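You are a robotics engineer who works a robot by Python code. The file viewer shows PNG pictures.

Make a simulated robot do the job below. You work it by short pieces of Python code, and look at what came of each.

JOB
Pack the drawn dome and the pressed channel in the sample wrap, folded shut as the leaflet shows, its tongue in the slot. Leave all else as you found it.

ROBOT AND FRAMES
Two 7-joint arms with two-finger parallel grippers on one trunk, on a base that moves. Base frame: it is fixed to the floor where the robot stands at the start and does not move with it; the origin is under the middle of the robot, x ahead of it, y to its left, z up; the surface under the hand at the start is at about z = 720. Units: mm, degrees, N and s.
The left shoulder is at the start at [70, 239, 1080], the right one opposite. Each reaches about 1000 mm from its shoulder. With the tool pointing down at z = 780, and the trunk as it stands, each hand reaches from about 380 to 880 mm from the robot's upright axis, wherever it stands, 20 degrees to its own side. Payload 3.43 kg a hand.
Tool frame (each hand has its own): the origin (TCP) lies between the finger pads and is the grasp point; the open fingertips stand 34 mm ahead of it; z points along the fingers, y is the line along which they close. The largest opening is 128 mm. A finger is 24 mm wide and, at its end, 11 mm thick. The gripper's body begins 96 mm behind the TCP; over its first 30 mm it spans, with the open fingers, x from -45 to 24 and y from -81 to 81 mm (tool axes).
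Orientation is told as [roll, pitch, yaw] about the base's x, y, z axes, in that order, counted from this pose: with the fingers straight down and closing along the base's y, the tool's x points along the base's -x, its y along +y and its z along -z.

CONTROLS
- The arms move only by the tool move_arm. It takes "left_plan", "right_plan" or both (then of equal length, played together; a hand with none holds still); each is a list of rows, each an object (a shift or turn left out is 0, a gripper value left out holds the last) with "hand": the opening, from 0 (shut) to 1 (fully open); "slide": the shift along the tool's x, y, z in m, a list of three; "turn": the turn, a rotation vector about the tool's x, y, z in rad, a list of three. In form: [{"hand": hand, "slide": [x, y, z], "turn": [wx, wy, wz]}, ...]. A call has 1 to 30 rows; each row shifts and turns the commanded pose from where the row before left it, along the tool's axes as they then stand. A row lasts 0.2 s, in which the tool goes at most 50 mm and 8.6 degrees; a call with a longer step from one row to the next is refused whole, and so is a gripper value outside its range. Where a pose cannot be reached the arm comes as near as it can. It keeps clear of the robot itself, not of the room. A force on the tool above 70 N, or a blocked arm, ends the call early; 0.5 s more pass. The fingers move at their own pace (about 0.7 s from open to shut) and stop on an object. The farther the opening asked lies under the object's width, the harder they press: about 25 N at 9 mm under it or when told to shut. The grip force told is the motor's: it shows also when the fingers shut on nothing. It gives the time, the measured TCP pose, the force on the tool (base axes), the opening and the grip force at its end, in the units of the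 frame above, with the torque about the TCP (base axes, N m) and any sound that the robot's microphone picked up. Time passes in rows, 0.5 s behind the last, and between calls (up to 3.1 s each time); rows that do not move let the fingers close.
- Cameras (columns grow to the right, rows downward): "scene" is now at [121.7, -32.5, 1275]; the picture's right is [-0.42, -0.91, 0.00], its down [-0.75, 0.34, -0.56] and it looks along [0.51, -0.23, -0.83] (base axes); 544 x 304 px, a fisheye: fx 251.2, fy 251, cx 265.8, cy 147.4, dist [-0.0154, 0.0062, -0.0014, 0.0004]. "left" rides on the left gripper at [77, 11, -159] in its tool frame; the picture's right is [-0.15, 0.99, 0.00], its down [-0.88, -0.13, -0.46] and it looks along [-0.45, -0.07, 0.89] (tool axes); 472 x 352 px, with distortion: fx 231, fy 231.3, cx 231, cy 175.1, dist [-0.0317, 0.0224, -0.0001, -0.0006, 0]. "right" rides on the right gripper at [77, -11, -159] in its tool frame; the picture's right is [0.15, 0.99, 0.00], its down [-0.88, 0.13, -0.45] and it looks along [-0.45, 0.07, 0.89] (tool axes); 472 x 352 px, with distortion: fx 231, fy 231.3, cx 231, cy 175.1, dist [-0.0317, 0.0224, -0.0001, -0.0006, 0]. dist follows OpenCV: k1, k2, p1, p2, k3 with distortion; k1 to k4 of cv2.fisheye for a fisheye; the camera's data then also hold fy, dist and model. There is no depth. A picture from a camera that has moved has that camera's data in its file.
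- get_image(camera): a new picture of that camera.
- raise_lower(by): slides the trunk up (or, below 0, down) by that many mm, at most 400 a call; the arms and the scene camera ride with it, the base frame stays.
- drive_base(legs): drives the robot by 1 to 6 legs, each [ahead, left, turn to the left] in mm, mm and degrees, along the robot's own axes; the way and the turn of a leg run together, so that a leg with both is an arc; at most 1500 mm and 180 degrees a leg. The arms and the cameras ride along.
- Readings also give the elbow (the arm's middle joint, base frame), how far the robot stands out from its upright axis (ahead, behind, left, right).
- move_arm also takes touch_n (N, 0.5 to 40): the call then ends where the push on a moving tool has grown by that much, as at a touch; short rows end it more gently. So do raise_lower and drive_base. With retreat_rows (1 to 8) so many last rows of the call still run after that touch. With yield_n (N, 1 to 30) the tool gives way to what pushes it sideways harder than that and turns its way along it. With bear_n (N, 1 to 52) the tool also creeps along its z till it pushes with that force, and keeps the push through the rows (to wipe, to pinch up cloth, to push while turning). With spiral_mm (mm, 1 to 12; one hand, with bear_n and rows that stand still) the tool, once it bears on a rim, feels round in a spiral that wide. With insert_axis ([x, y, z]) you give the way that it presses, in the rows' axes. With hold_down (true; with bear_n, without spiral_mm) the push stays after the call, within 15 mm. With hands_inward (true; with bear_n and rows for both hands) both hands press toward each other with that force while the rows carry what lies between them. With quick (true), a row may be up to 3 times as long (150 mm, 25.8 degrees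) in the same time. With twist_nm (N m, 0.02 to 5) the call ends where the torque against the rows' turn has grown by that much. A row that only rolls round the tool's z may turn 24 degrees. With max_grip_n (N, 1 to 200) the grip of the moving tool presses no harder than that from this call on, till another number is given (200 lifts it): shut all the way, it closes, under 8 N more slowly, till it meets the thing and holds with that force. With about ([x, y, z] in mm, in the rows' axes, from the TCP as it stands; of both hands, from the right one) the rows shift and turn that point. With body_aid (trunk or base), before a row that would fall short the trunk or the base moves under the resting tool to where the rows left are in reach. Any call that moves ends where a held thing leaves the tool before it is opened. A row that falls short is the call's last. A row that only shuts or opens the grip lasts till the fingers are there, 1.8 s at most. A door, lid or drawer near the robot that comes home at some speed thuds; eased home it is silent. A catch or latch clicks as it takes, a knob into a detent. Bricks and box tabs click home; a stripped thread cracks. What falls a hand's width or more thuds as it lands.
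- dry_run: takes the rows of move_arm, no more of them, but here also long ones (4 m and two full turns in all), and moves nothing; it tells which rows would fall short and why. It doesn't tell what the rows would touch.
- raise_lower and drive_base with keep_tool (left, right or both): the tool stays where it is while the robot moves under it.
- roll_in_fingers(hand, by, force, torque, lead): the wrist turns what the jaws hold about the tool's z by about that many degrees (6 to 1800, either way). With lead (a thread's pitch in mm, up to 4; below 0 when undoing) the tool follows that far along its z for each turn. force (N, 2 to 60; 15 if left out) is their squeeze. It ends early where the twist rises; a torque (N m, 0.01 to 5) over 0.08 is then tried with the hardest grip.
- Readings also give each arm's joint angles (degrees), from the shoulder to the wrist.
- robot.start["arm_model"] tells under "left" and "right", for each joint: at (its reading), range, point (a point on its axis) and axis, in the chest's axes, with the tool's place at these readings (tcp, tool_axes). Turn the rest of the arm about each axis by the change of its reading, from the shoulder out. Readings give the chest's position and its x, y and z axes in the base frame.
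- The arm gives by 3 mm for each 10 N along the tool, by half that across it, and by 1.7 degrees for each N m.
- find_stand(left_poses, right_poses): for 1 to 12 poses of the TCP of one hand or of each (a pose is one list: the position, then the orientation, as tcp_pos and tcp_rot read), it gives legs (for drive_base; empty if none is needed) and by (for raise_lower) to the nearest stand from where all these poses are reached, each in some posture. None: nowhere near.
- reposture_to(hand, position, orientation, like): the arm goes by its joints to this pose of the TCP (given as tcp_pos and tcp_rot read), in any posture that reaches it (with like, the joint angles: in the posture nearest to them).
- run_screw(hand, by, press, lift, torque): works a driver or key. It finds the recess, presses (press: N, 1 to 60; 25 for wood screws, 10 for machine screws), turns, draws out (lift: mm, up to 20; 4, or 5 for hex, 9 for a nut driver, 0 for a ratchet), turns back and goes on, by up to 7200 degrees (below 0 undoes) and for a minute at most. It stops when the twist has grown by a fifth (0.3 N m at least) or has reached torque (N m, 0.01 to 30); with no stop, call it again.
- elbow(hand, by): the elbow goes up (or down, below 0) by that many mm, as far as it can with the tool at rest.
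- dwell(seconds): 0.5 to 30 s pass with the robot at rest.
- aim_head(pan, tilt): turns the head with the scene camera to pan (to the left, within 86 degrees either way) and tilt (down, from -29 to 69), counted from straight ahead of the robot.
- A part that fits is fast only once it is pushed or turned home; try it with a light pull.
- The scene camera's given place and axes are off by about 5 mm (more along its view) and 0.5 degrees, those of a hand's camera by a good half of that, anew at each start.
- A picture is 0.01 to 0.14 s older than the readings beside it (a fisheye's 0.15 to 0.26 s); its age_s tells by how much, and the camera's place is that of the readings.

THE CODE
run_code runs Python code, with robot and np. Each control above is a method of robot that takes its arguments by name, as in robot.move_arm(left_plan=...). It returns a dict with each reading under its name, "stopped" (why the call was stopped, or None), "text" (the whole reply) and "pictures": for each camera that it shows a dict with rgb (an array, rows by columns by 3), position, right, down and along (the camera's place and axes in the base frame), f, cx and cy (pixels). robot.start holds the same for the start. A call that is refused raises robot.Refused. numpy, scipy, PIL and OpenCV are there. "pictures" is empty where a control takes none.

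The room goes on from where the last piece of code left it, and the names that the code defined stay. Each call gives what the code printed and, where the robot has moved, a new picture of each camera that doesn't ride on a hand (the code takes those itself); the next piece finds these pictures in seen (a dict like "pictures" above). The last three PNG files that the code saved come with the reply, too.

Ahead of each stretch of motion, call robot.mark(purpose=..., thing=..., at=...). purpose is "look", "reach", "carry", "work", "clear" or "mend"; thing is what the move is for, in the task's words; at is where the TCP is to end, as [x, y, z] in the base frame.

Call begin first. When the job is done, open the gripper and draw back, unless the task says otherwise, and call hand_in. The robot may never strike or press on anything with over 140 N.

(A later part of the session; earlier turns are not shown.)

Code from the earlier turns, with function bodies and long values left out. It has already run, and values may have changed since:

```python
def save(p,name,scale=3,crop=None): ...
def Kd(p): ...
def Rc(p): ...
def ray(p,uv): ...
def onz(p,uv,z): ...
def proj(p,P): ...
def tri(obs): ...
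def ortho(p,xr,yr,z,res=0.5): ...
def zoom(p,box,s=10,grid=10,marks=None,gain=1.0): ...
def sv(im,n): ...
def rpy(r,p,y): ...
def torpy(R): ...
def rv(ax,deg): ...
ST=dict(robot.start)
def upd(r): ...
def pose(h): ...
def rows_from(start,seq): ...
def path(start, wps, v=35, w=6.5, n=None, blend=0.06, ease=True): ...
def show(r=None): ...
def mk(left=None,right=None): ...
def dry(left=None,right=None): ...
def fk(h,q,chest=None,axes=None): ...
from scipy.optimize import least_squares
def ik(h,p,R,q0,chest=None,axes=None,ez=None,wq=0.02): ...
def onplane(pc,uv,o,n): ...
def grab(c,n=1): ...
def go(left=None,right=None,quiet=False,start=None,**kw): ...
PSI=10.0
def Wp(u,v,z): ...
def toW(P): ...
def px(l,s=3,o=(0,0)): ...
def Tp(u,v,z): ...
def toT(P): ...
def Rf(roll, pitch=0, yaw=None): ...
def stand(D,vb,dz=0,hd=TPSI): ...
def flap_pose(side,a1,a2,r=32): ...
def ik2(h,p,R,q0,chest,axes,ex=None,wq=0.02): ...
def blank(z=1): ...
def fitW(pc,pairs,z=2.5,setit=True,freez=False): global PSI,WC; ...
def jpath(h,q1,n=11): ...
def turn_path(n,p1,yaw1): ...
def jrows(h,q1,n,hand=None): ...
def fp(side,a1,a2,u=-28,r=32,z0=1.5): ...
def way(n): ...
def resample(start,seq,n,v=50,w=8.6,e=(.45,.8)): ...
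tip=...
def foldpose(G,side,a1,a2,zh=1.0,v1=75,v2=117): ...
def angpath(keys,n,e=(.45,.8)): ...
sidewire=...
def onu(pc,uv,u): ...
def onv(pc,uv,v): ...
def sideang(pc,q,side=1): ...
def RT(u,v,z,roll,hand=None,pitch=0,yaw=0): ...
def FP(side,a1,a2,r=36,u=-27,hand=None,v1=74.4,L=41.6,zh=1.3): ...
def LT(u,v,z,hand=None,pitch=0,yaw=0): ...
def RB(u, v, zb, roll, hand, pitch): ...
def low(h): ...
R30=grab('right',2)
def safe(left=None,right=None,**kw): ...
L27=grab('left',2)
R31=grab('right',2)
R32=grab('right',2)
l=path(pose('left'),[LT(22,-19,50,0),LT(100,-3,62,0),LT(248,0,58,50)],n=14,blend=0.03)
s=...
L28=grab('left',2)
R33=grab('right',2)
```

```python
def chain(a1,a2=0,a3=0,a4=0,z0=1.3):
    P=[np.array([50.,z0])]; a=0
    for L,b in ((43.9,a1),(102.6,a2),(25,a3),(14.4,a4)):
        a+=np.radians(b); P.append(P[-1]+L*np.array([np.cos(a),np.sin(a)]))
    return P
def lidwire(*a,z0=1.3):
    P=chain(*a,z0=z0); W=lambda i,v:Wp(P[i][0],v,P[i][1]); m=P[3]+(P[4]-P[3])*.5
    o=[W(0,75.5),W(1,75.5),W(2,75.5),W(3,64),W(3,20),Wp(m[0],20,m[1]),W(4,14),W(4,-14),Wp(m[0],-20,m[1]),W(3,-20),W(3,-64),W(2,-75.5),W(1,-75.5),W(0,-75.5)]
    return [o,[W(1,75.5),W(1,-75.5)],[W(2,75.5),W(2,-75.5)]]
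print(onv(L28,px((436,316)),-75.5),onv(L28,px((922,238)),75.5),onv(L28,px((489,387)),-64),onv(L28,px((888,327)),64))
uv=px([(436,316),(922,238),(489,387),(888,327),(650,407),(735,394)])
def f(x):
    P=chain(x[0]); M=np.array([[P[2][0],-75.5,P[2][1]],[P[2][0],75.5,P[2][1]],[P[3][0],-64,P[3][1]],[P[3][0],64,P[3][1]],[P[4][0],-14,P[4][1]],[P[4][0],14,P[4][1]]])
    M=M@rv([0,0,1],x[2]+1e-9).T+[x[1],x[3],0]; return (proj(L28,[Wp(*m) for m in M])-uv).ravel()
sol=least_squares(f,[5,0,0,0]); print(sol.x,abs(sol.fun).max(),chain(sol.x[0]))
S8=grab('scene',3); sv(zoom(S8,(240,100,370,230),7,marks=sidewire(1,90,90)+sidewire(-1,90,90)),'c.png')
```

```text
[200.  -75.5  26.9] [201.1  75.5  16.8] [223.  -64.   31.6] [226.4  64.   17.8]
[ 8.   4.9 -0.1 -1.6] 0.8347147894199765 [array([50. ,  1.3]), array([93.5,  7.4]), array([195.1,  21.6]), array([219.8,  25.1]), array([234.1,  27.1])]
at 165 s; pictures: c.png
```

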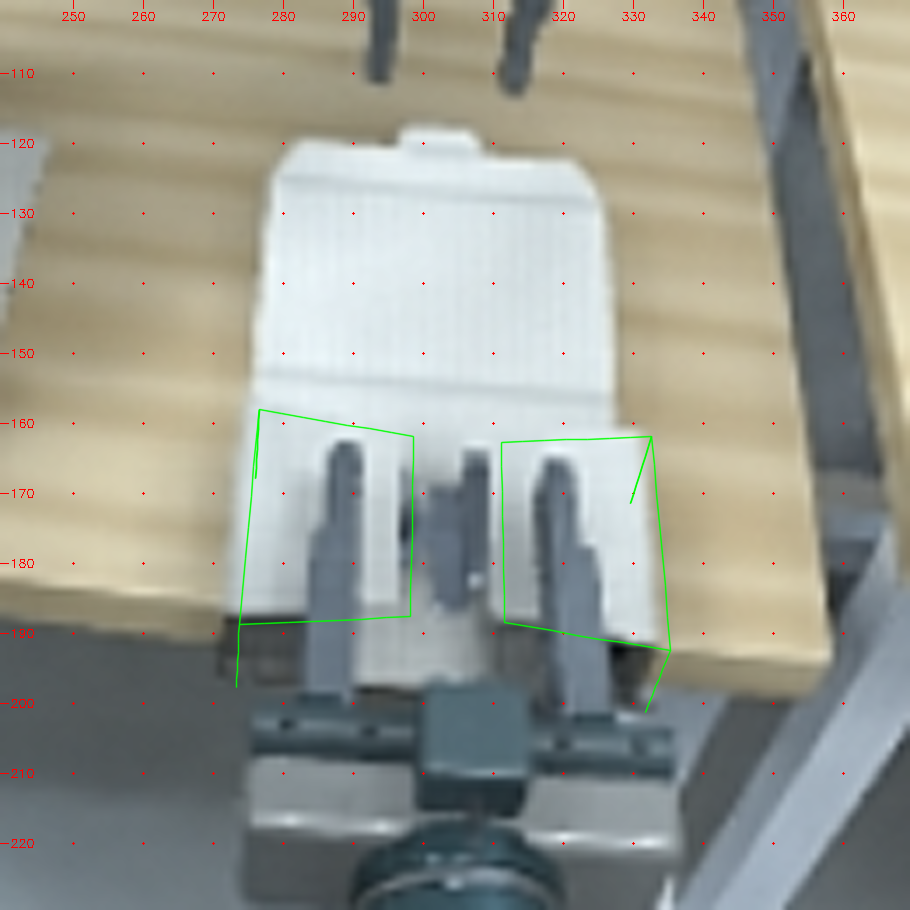

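```python
p,R=pose('right')
try:
    go(right=[(p+[0,0,-2],R,66)]*3,bear_n=6,hold_down=True,insert_axis=[float(a) for a in R.T@[0,0,-1]])
except robot.Refused as e: print('refused',e)
print(low('right'))
robot.mark(purpose='reach',thing='lid of the wrap',at=list(map(float,LT(236,-1.5,15)[0])))
s=path(pose('left'),[LT(246,-1.5,15,50)],v=12)
safe(left=s+[s[-1]]); print(tip('left'),toT(ST['left_elbow']))
L29=grab('left',2); sv(zoom(L29,(100,40,372,220),5,grid=20,marks=lidwire(8)),'b.png')
S8=grab('scene',3); sv(zoom(S8,(240,100,370,230),7,marks=sidewire(1,90,90)+sidewire(-1,90,90)),'c.png')
```

```text
right meas-summed cmd [0. 0. 0.] [0. 0. 0.]
t 165.8 stopped: None | chest [-287.5, -410.7, 1059.2] base [-292.4, -415.7, 8.2]
left [470.6, -326.0, 805.9] [0.5, 0.4, 10.5] F [0.3, 0.6, 0.2] T [-0.04, -0.02, -0.04] w 50.0 g 0.1 
    q [94.2, -4.7, -107.6, 38.8, 106.6, -82.6, 44.0] elbow [171.9, -167.2, 1084.2]
right [207.7, -372.8, 772.9] [3.1, -82.2, 7.7] F [-0.1, 0.5, 1.3] T [0.09, -0.07, 0.0] w 65.5 g 0.1 
    q [6.2, 13.1, -56.7, 133.3, -52.5, -72.9, 50.4] elbow [-115.3, -699.5, 640.4]
    ["right joints allow a turn about the tool's z of: [110.0, -260.0]"]
[[ 12.9 -32.3  36.2]
 [ 12.9  33.2  36.6]]
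left meas-summed cmd [-0.3 -1.7 -7.9] [ 0.2  0.9 -0.5]
t 167.5 stopped: None | chest [-287.9, -410.8, 1059.1] base [-292.4, -415.7, 8.2]
left [468.3, -324.2, 767.2] [-0.1, 0.4, 10.6] F [-0.1, 0.3, -0.9] T [0.04, -0.01, 0.01] w 50.0 g 0.1 
    q [91.9, -4.5, -110.1, 39.4, 107.3, -78.9, 44.1] elbow [173.9, -166.1, 1062.3]
right [207.2, -373.2, 772.9] [2.9, -82.3, 7.9] F [0.6, -0.3, 6.3] T [0.27, -0.17, 0.02] w 65.6 g 0.0 
    q [6.0, 13.0, -56.6, 133.1, -52.6, -72.6, 50.4] elbow [-116.2, -699.1, 638.9]
    ["left joints allow a turn about the tool's z of: [210.0, -130.0]"]
[245.6  -0.7  13.2] [ -9.5 215.9 342.3]
at 167 s; pictures: scene, b.png, c.png
```

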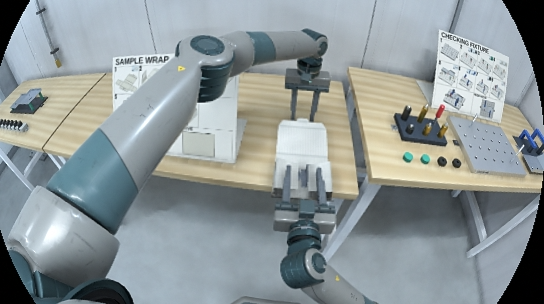

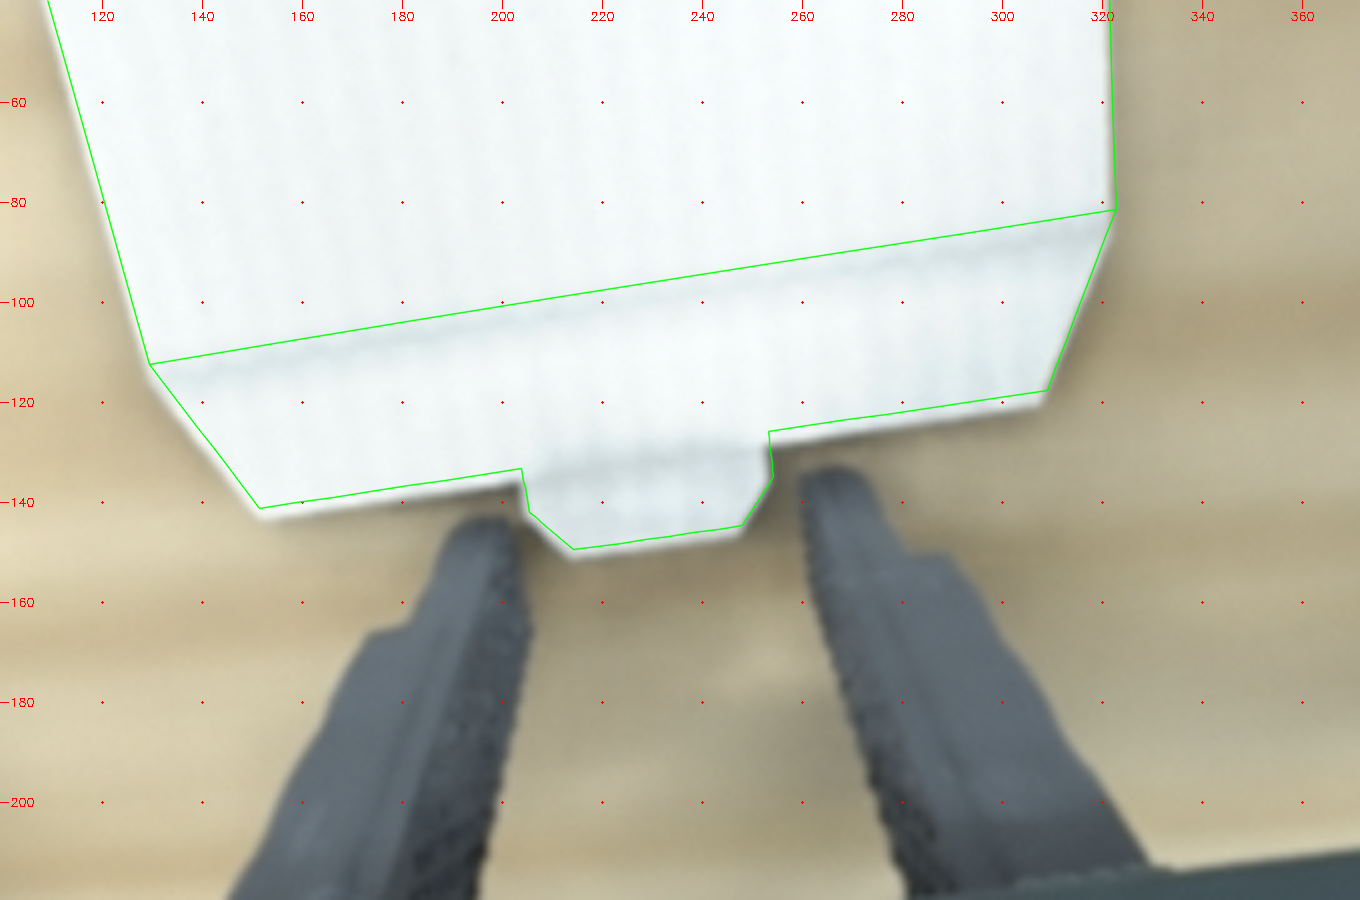

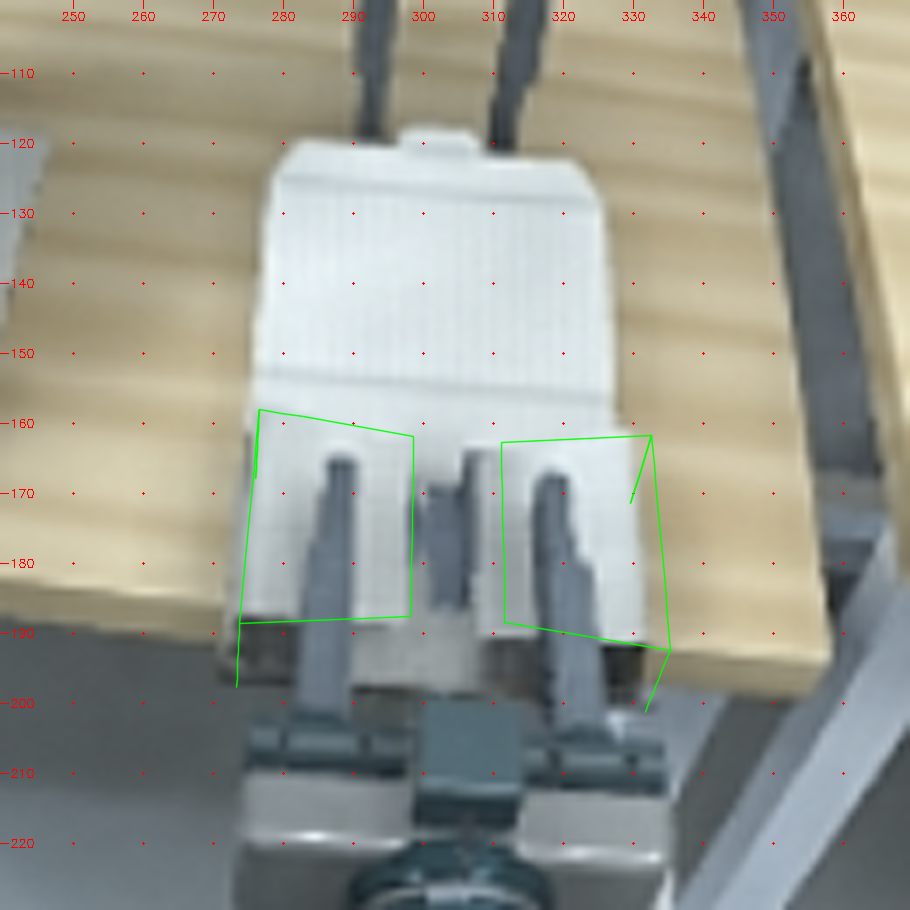

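```python
robot.mark(purpose='work',thing='back wall and lid of the wrap',at=list(map(float,LT(62,0,74)[0])))
s=path(pose('left'),[LT(232,-1,14,50)],v=3,ease=False)
safe(left=s,touch_n=2); print(tip('left'))
L30=grab('left',2); sv(zoom(L30,(100,40,372,220),5,grid=20,marks=lidwire(8)),'a.png')
```

```text
left meas-summed cmd [0. 0. 0.] [0. 0. 0.]
t 169.0 stopped: stopped in row 5 (left hand): the force on the tool changed by as much as was asked; the commanded pose now lies on the row's line, as far along as the tool got | chest [-288.2, -412.1, 1058.7] base [-292.4, -415.7, 8.2]
left [459.1, -326.4, 768.4] [-0.4, -0.2, 10.8] F [0.5, -0.7, -0.8] T [-0.01, -0.01, -0.01] w 50.0 g 0.1 
    q [92.8, -2.4, -110.0, 45.4, 106.2, -77.4, 48.1] elbow [174.1, -146.8, 1068.0]
right [207.8, -374.1, 773.4] [2.8, -82.3, 8.1] F [-1.8, -0.9, 4.3] T [0.23, -0.09, 0.07] w 65.8 g 0.1 
    q [6.0, 13.0, -56.6, 133.3, -52.5, -72.7, 50.3] elbow [-116.4, -697.9, 637.4]
    ["left joints allow a turn about the tool's z of: [220.0, -130.0]", "stopped in row 5 (left hand): the force on the tool changed by as much as was asked; the commanded pose now lies on the row's line, as far along as the tool got"]
[236.6  -1.3  14.4]
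at 169 s; pictures: scene, a.png
```

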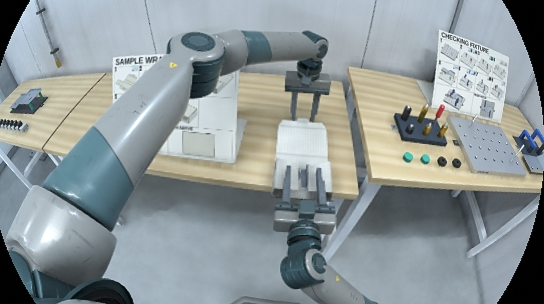

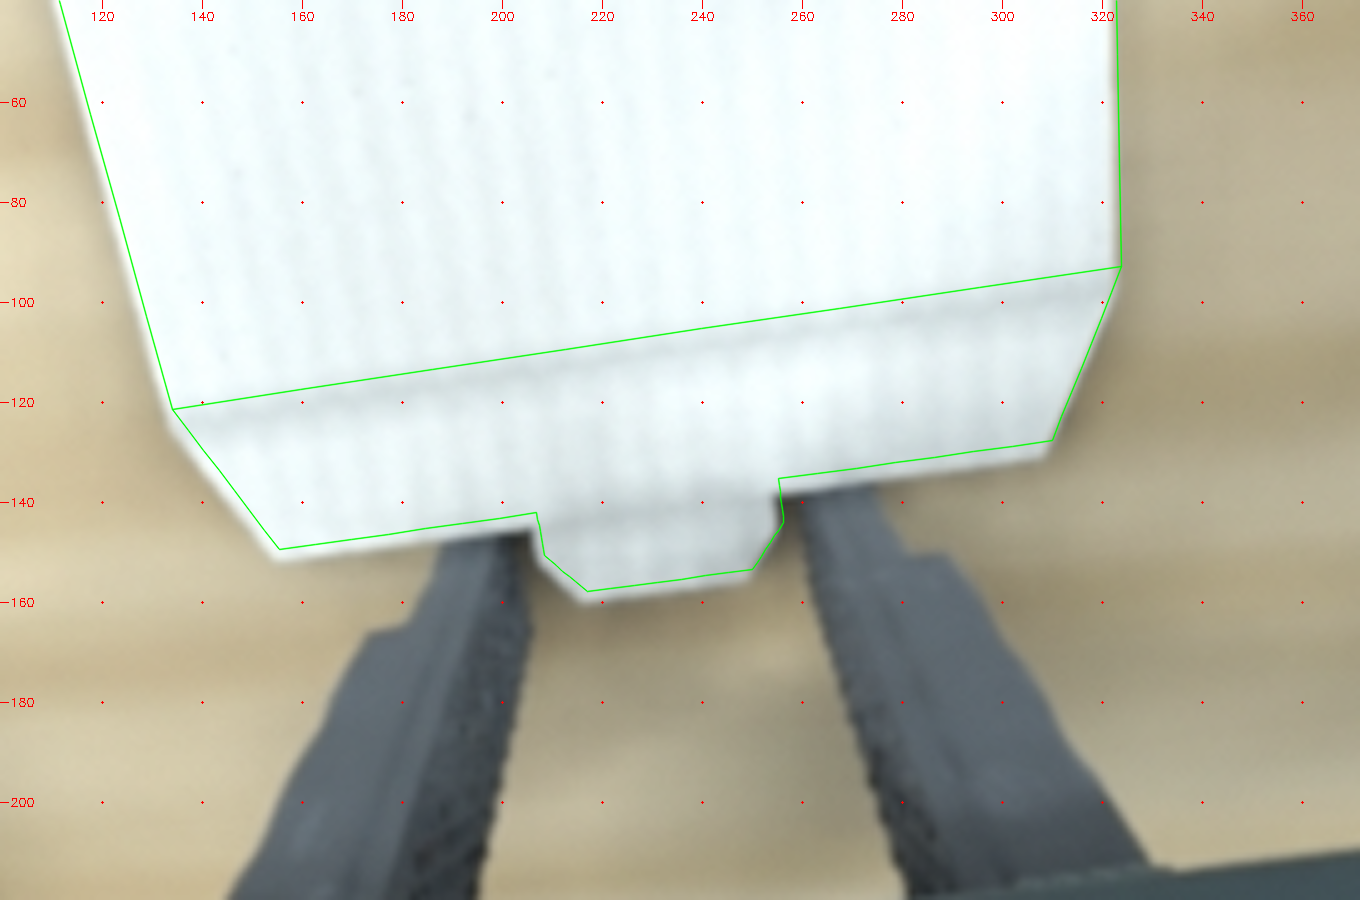

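```python
def EB(u,z,hand=50,pitch=0,v=-1,dl=True):   # by the fingertips' front lower edge
    if dl: u=u+4.6*max(u-50,0)/170
    R=rpy(0,pitch,PSI); return (Wp(u,v,z)-R@[12,0,34],R,hand)
ang=np.array([7.5,8.3,9.8,11.8,14,16.5,19,21.5,24,26.5,29,31,32]); rad=np.interp(ang,[7.3,8.5,12,20,32],[170.8,170.3,169.6,168.2,165.8])
s=[EB(50+r_*np.cos(np.radians(a)),1.3+r_*np.sin(np.radians(a))-9) for a,r_ in zip(ang,rad)]
safe(left=s); print(tip('left'))
L31=grab('left',2); sv(zoom(L31,(0,0,472,260),3,grid=20),'a.png')
S9=grab('scene',3); sv(zoom(S9,(240,90,370,220),7,marks=lidwire(20,17,3)),'c.png')
```

```text
left meas-summed cmd [3.3 0.2 2.1] [ 0.2 -0.5  0. ]
t 172.2 stopped: None | chest [-288.3, -412.0, 1058.8] base [-292.4, -415.7, 8.2]
left [432.9, -331.7, 836.3] [0.1, -0.5, 10.8] F [6.3, 1.1, 2.4] T [0.01, -0.12, -0.02] w 49.6 g 0.1 
    q [99.8, 1.5, -108.8, 57.1, 107.8, -79.9, 55.1] elbow [164.4, -121.2, 1121.2]
right [207.0, -374.2, 773.2] [2.5, -82.2, 8.6] F [-4.8, -0.8, 5.7] T [0.24, -0.09, 0.15] w 65.7 g 0.0 
    q [5.9, 13.2, -56.6, 133.5, -52.2, -72.6, 50.1] elbow [-117.1, -698.0, 639.8]
    ["left joints allow a turn about the tool's z of: [220.0, -120.0]"]
[210.   -1.3  82.3]
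at 172 s; pictures: scene, a.png, c.png
```

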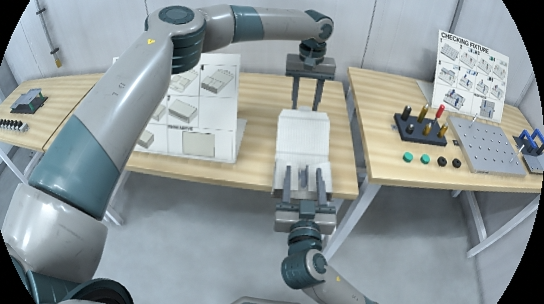

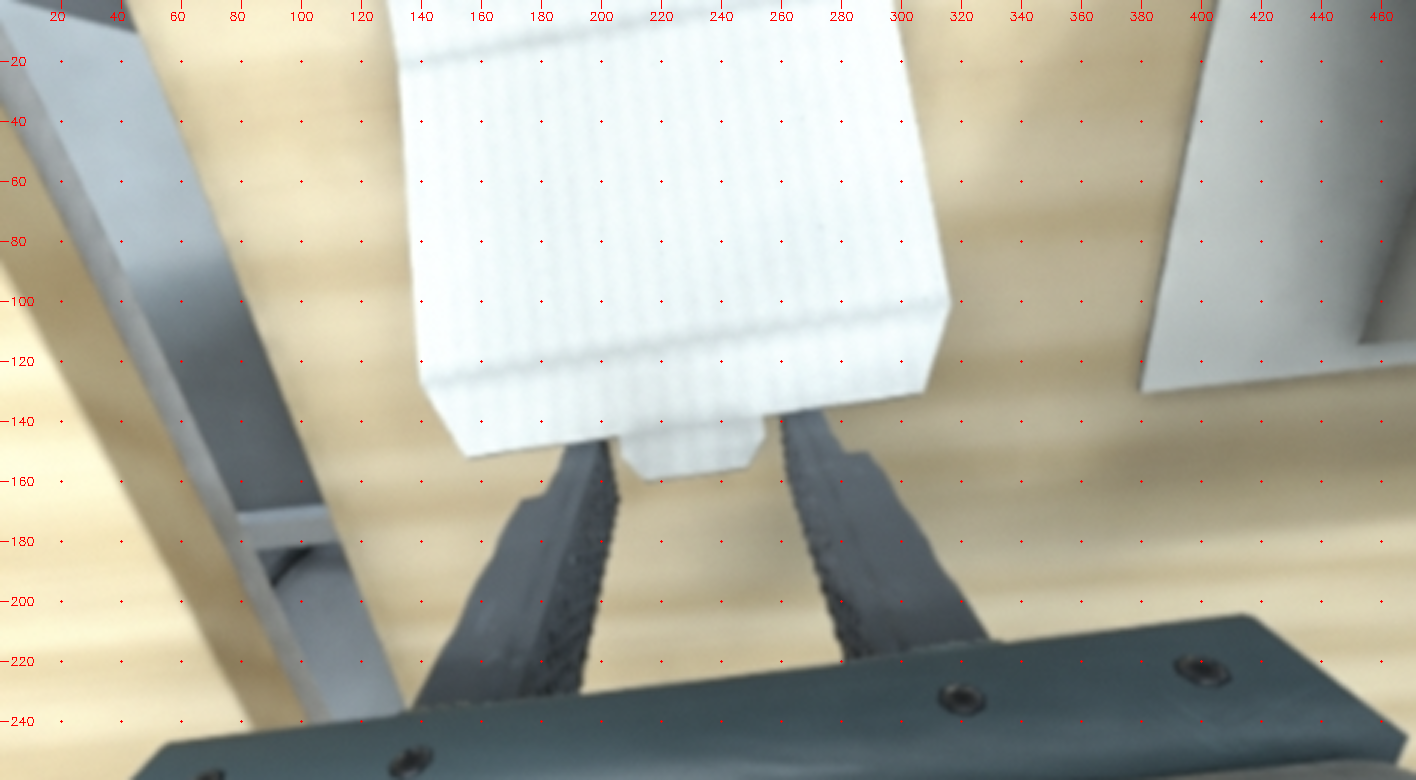

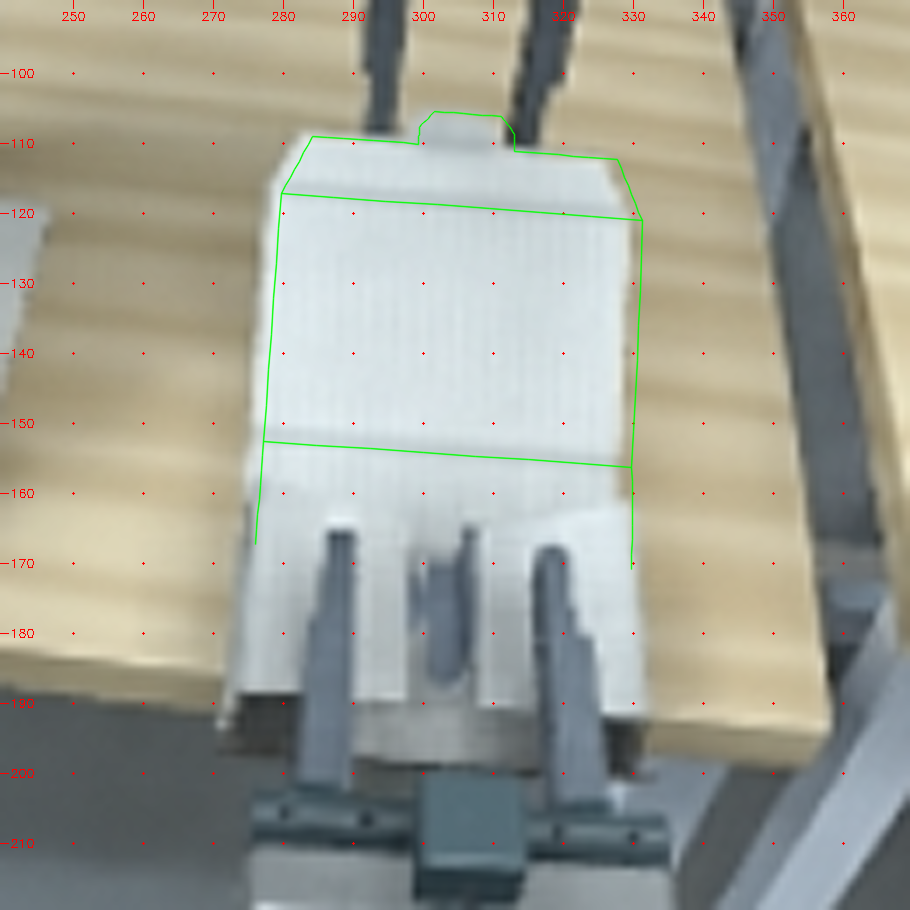

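```python
s=path(pose('left'),[EB(u,z) for u,z in ((187.5,91),(180,99),(165,112),(148,120),(128,119),(100,106))],v=8,blend=0.02)
safe(left=s); print(tip('left'),low('right'))
L32=grab('left',2); sv(zoom(L32,(0,0,472,260),3,grid=20,marks=sidewire(1,92,100)+sidewire(-1,92,100)),'a.png')
S9=grab('scene',3); sv(zoom(S9,(240,80,370,220),7,marks=lidwire(55,25,0)),'c.png')
R34=grab('right',2); sv(zoom(R34,(0,0,472,260),3,grid=20),'b.png')
```

```text
left meas-summed cmd [ 0.7 -0.8 -0.8] [0.3 0.1 0. ]
t 176.2 stopped: None | chest [-287.3, -411.2, 1057.7] base [-292.4, -415.7, 8.2]
left [335.8, -350.3, 857.9] [0.2, 0.5, 10.8] F [1.6, -0.7, 2.6] T [0.04, 0.03, -0.01] w 49.6 g 0.1 
    q [105.4, 8.2, -107.8, 82.7, 107.6, -77.4, 72.6] elbow [148.8, -72.2, 1162.5]
right [206.1, -373.7, 771.9] [2.3, -82.1, 8.6] F [-3.2, -0.2, 5.6] T [0.21, -0.1, 0.04] w 65.7 g 0.0 
    q [5.8, 12.9, -56.3, 133.3, -52.4, -72.4, 49.9] elbow [-116.4, -696.6, 636.8]
    ["left joints allow a turn about the tool's z of: [240.0, -120.0]"]
[110.5  -1.4 103.9] [[ 11.1 -32.9  35.2]
 [ 11.   32.8  35.5]]
at 176 s; pictures: scene, a.png, c.png, b.png
```

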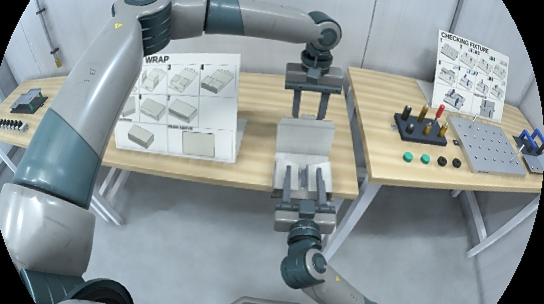

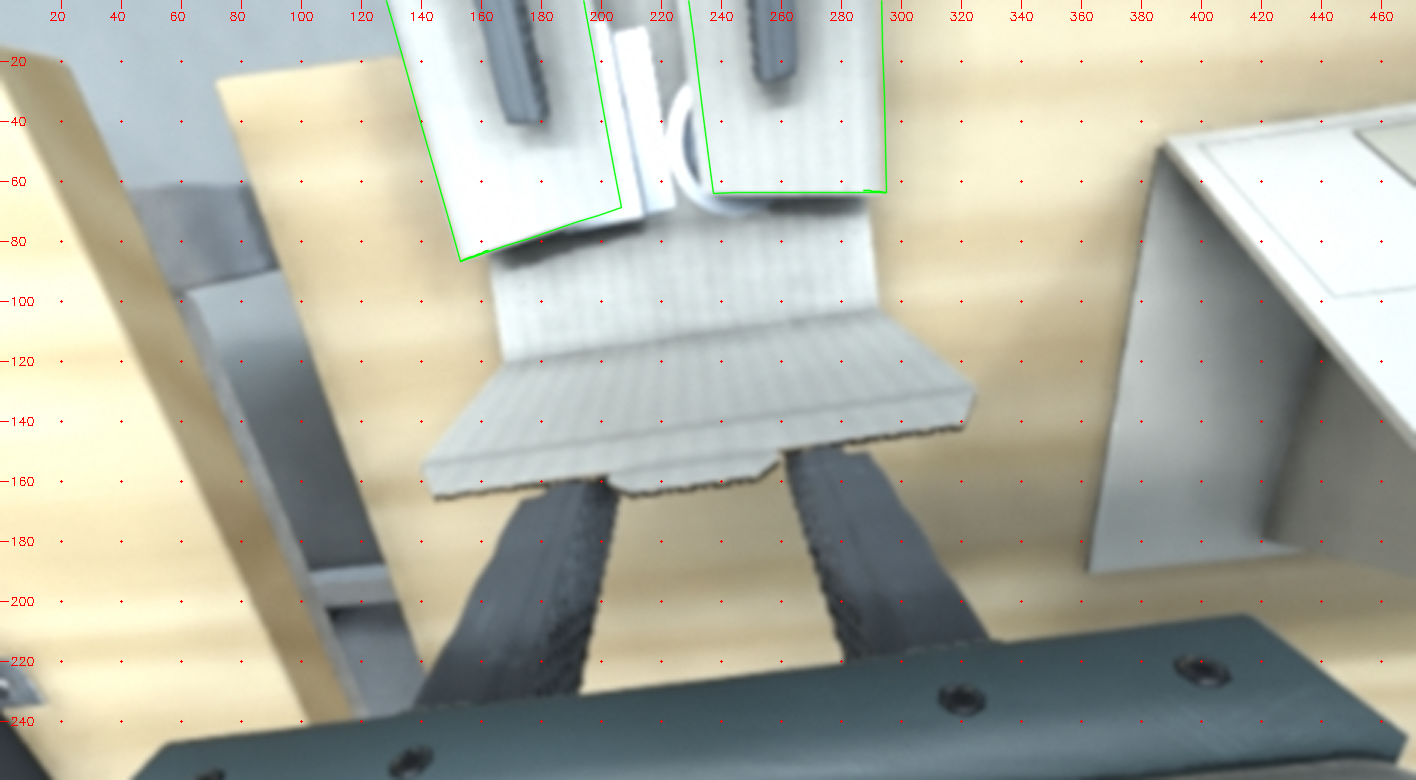

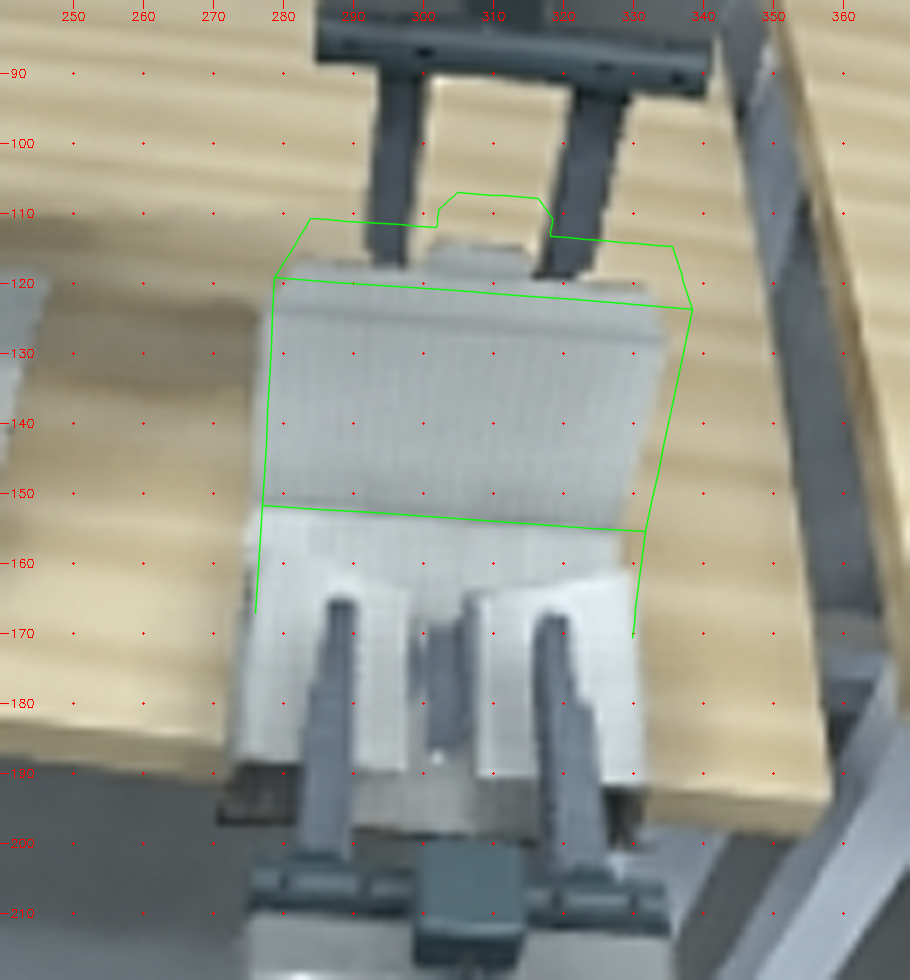

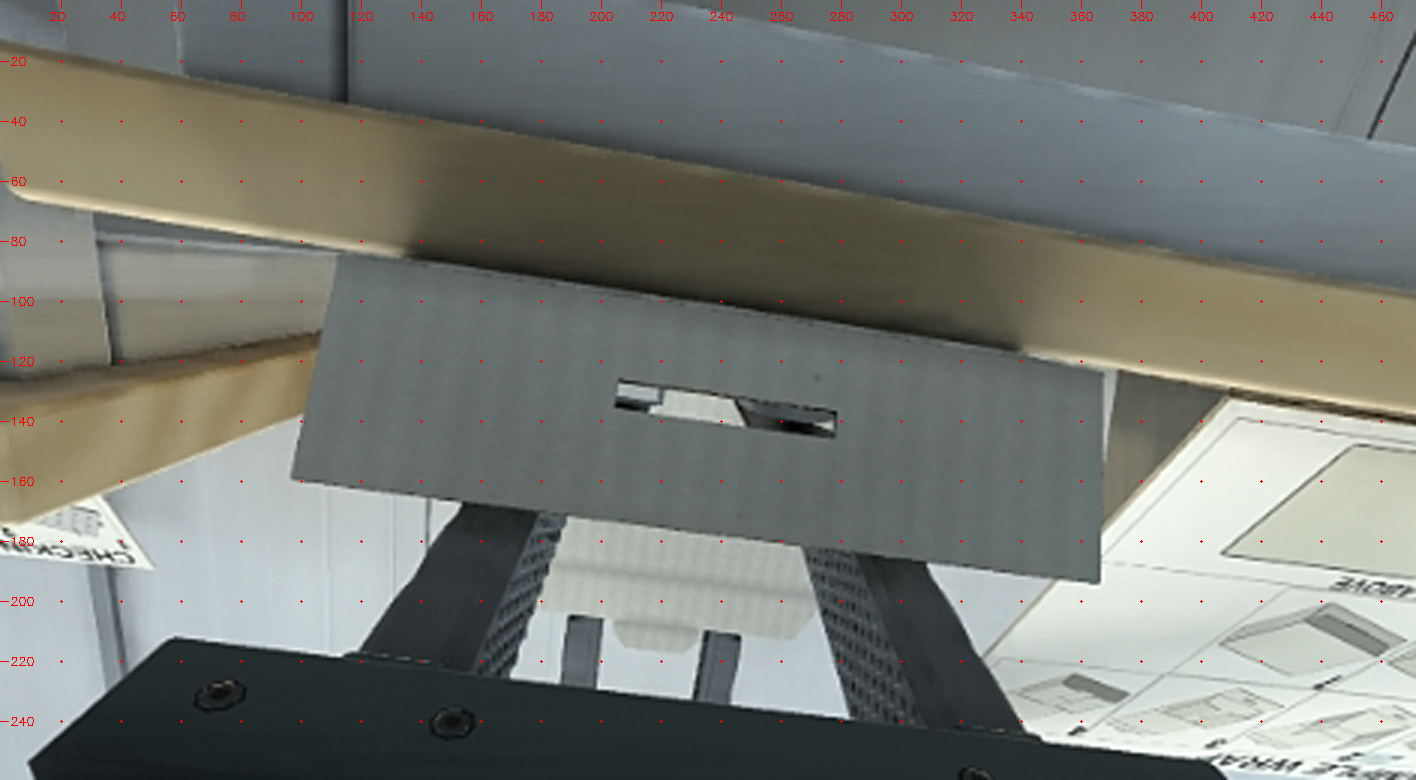

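```python
def fitchain(obs,x0,free=(0,1,2),shift=True):
    # obs: (picture, pixel, node index, v)
    def full(x):
        a=list(x0)
        for i,k in enumerate(free): a[k]=x[i]
        return a
    def f(x):
        P=chain(*full(x)); du,dv=x[-2:]
        return np.r_[np.concatenate([proj(pc,[Wp(P[i][0]+du,v+dv,P[i][1])])[0]-uv for pc,uv,i,v in obs]),du*(.3 if shift else 10),dv*.1]
    s=least_squares(f,[x0[k] for k in free]+[0,0]); a=full(s.x); print('angles',np.array(a),'shift',s.x[-2:],'res',round(abs(s.fun).max(),1),np.array(chain(*a)).round(1).tolist()); return a,s.x[-2:]
fitchain([(L32,px((503,361)),1,-75.5),(L32,px((880,311)),1,75.5),(L32,px((422,467)),2,-75.5),(L32,px((977,388)),2,75.5),(L32,px((433,499)),3,-64),(L32,px((964,427)),3,64)],[20,65,0,0])
s=path(pose('left'),[EB(96,70),EB(93.5,45),EB(90,35)],v=12,blend=0.03)
safe(left=s+[s[-1]]); print(low('left'),low('right'))
L33=grab('left',2); sv(zoom(L33,(0,0,472,260),3,grid=20,marks=sidewire(1,92,100)+sidewire(-1,92,100)),'a.png')
S9=grab('scene',3); sv(zoom(S9,(240,80,370,220),7),'c.png')
```

```text
angles [21.1 66.8  1.3  0. ] shift [0.2 1.2] res 1.6 [[50.0, 1.3], [90.9, 17.1], [94.6, 119.7], [95.0, 144.7], [95.2, 159.1]]
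left meas-summed cmd [-0.8  1.3  0.7] [ 0.4 -0.2 -0. ]
t 178.2 stopped: None | chest [-289.1, -410.8, 1059.6] base [-292.4, -415.7, 8.2]
left [326.6, -349.5, 790.5] [0.0, -0.3, 10.7] F [3.1, 1.1, 1.6] T [0.04, -0.1, -0.05] w 49.8 g 0.0 
    q [100.5, 8.3, -110.9, 85.4, 102.1, -71.6, 75.7] elbow [159.9, -73.3, 1125.4]
right [206.4, -373.8, 771.8] [2.9, -82.1, 8.0] F [-1.2, -0.1, 6.5] T [0.25, -0.18, 0.06] w 65.7 g 0.0 
    q [5.6, 13.0, -56.2, 133.2, -52.5, -72.1, 50.2] elbow [-119.6, -696.9, 640.4]
    ["left joints allow a turn about the tool's z of: [240.0, -100.0]"]
[[ 90.1 -23.9  36.4]
 [ 90.2  25.9  36.4]] [[ 11.4 -33.1  35. ]
 [ 11.3  32.6  35.5]]
at 178 s; pictures: scene, a.png, c.png
```

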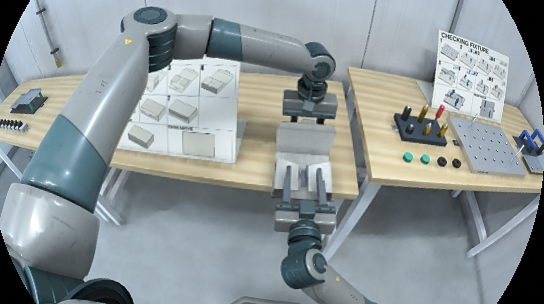

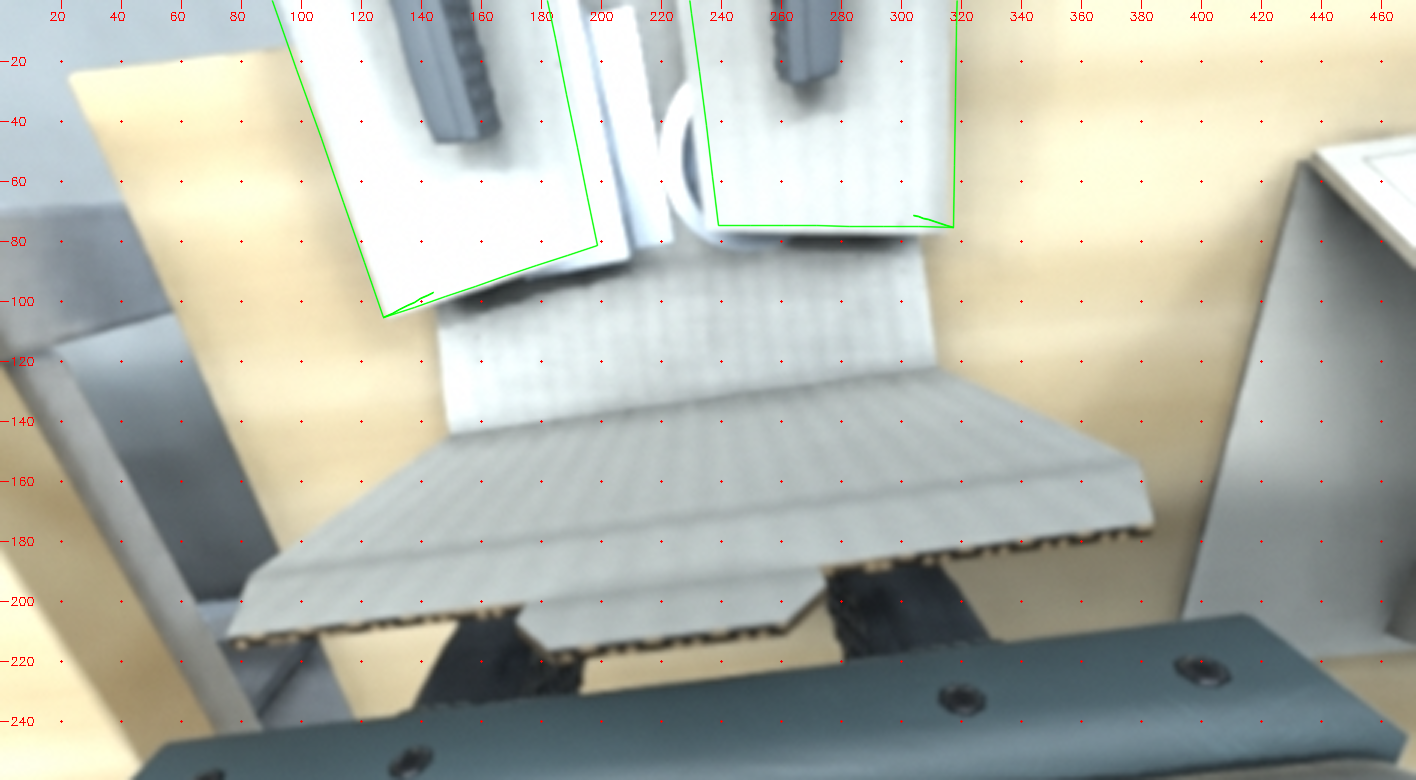

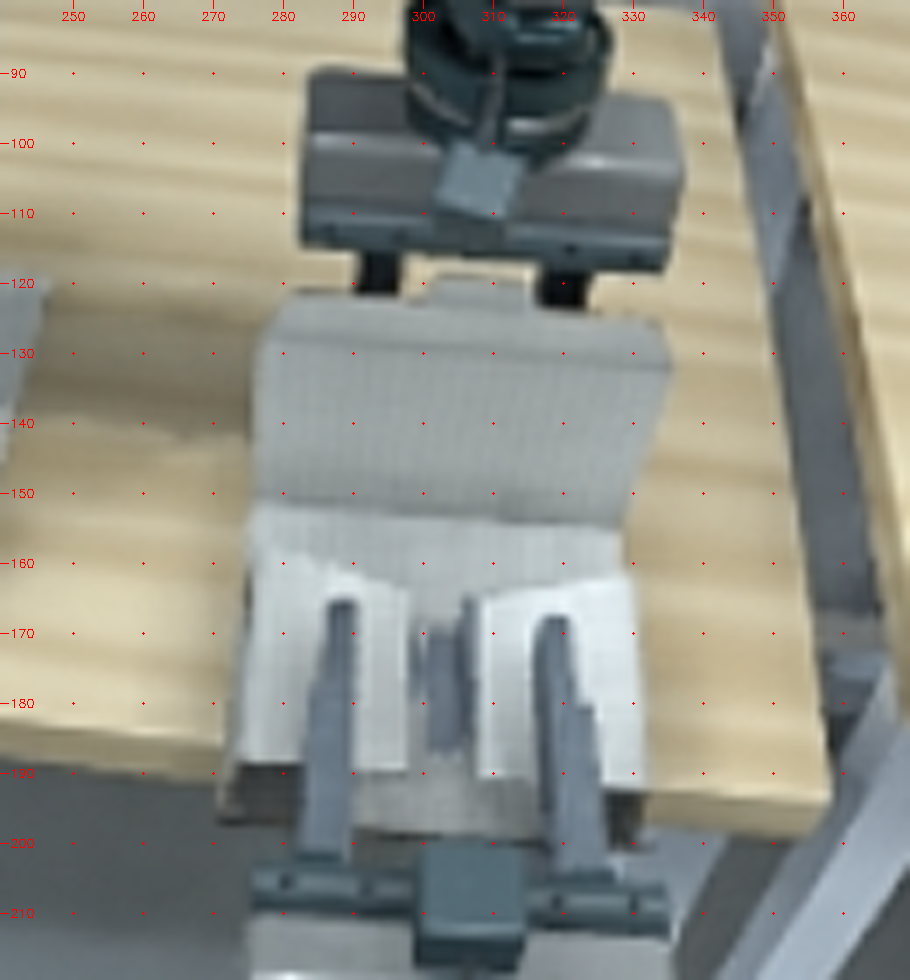

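```python
fitchain([(L33,px((448,434)),1,-75.5),(L33,px((938,366)),1,75.5),(L33,px((247,577)),2,-75.5),(L33,px((1139,461)),2,75.5),(L33,px((227,641)),3,-64),(L33,px((1154,528)),3,64)],[20,65,0,0])
def Epos(a1,a2,s=20,off=1.4):
    P=chain(a1,a2); d=np.radians(a1+a2); return P[1]+s*np.array([np.cos(d),np.sin(d)])+off*np.array([np.sin(d),-np.cos(d)])
s=[EB(*Epos(a,b),v=0) for a,b in angpath([(21,73),(50,62),(81,55)],11)]
safe(left=s+[s[-1]]); print(low('left'),low('right'))
L34=grab('left',2); sv(zoom(L34,(0,0,472,260),3,grid=20,marks=lidwire(81,55)),'a.png')
S9=grab('scene',3); sv(zoom(S9,(240,100,370,240),7,marks=lidwire(81,55)),'c.png')
R35=grab('right',2); sv(zoom(R35,(0,0,472,260),3,grid=20),'b.png')
```

```text
angles [28.5 67.7 -0.7  0. ] shift [0.5 1.5] res 2.0 [[50.0, 1.3], [88.6, 22.3], [77.4, 124.3], [75.0, 149.1], [73.6, 163.5]]
left meas-summed cmd [-0.7 -0.2  0.6] [ 0.2 -0.1 -0.1]
t 181.0 stopped: None | chest [-289.3, -410.9, 1059.1] base [-292.4, -415.7, 8.2]
left [281.3, -360.6, 813.7] [-0.1, 0.2, 10.7] F [1.2, 1.7, 0.1] T [0.04, -0.05, -0.02] w 49.8 g 0.0 
    q [103.9, 9.4, -110.4, 94.5, 102.9, -71.2, 82.9] elbow [152.4, -61.0, 1151.2]
right [206.5, -373.6, 771.7] [2.6, -82.2, 8.2] F [-1.7, -1.5, 6.7] T [0.29, -0.14, 0.08] w 65.5 g 0.1 
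    q [5.7, 12.9, -56.2, 133.2, -52.5, -72.2, 50.1] elbow [-121.6, -696.7, 641.4]
    ["left joints allow a turn about the tool's z of: [250.0, -110.0]"]
[[ 43.2 -26.4  59.8]
 [ 43.3  23.4  59.7]] [[ 11.5 -32.8  35. ]
 [ 11.5  32.7  35.4]]
at 181 s; pictures: scene, a.png, c.png, b.png
```

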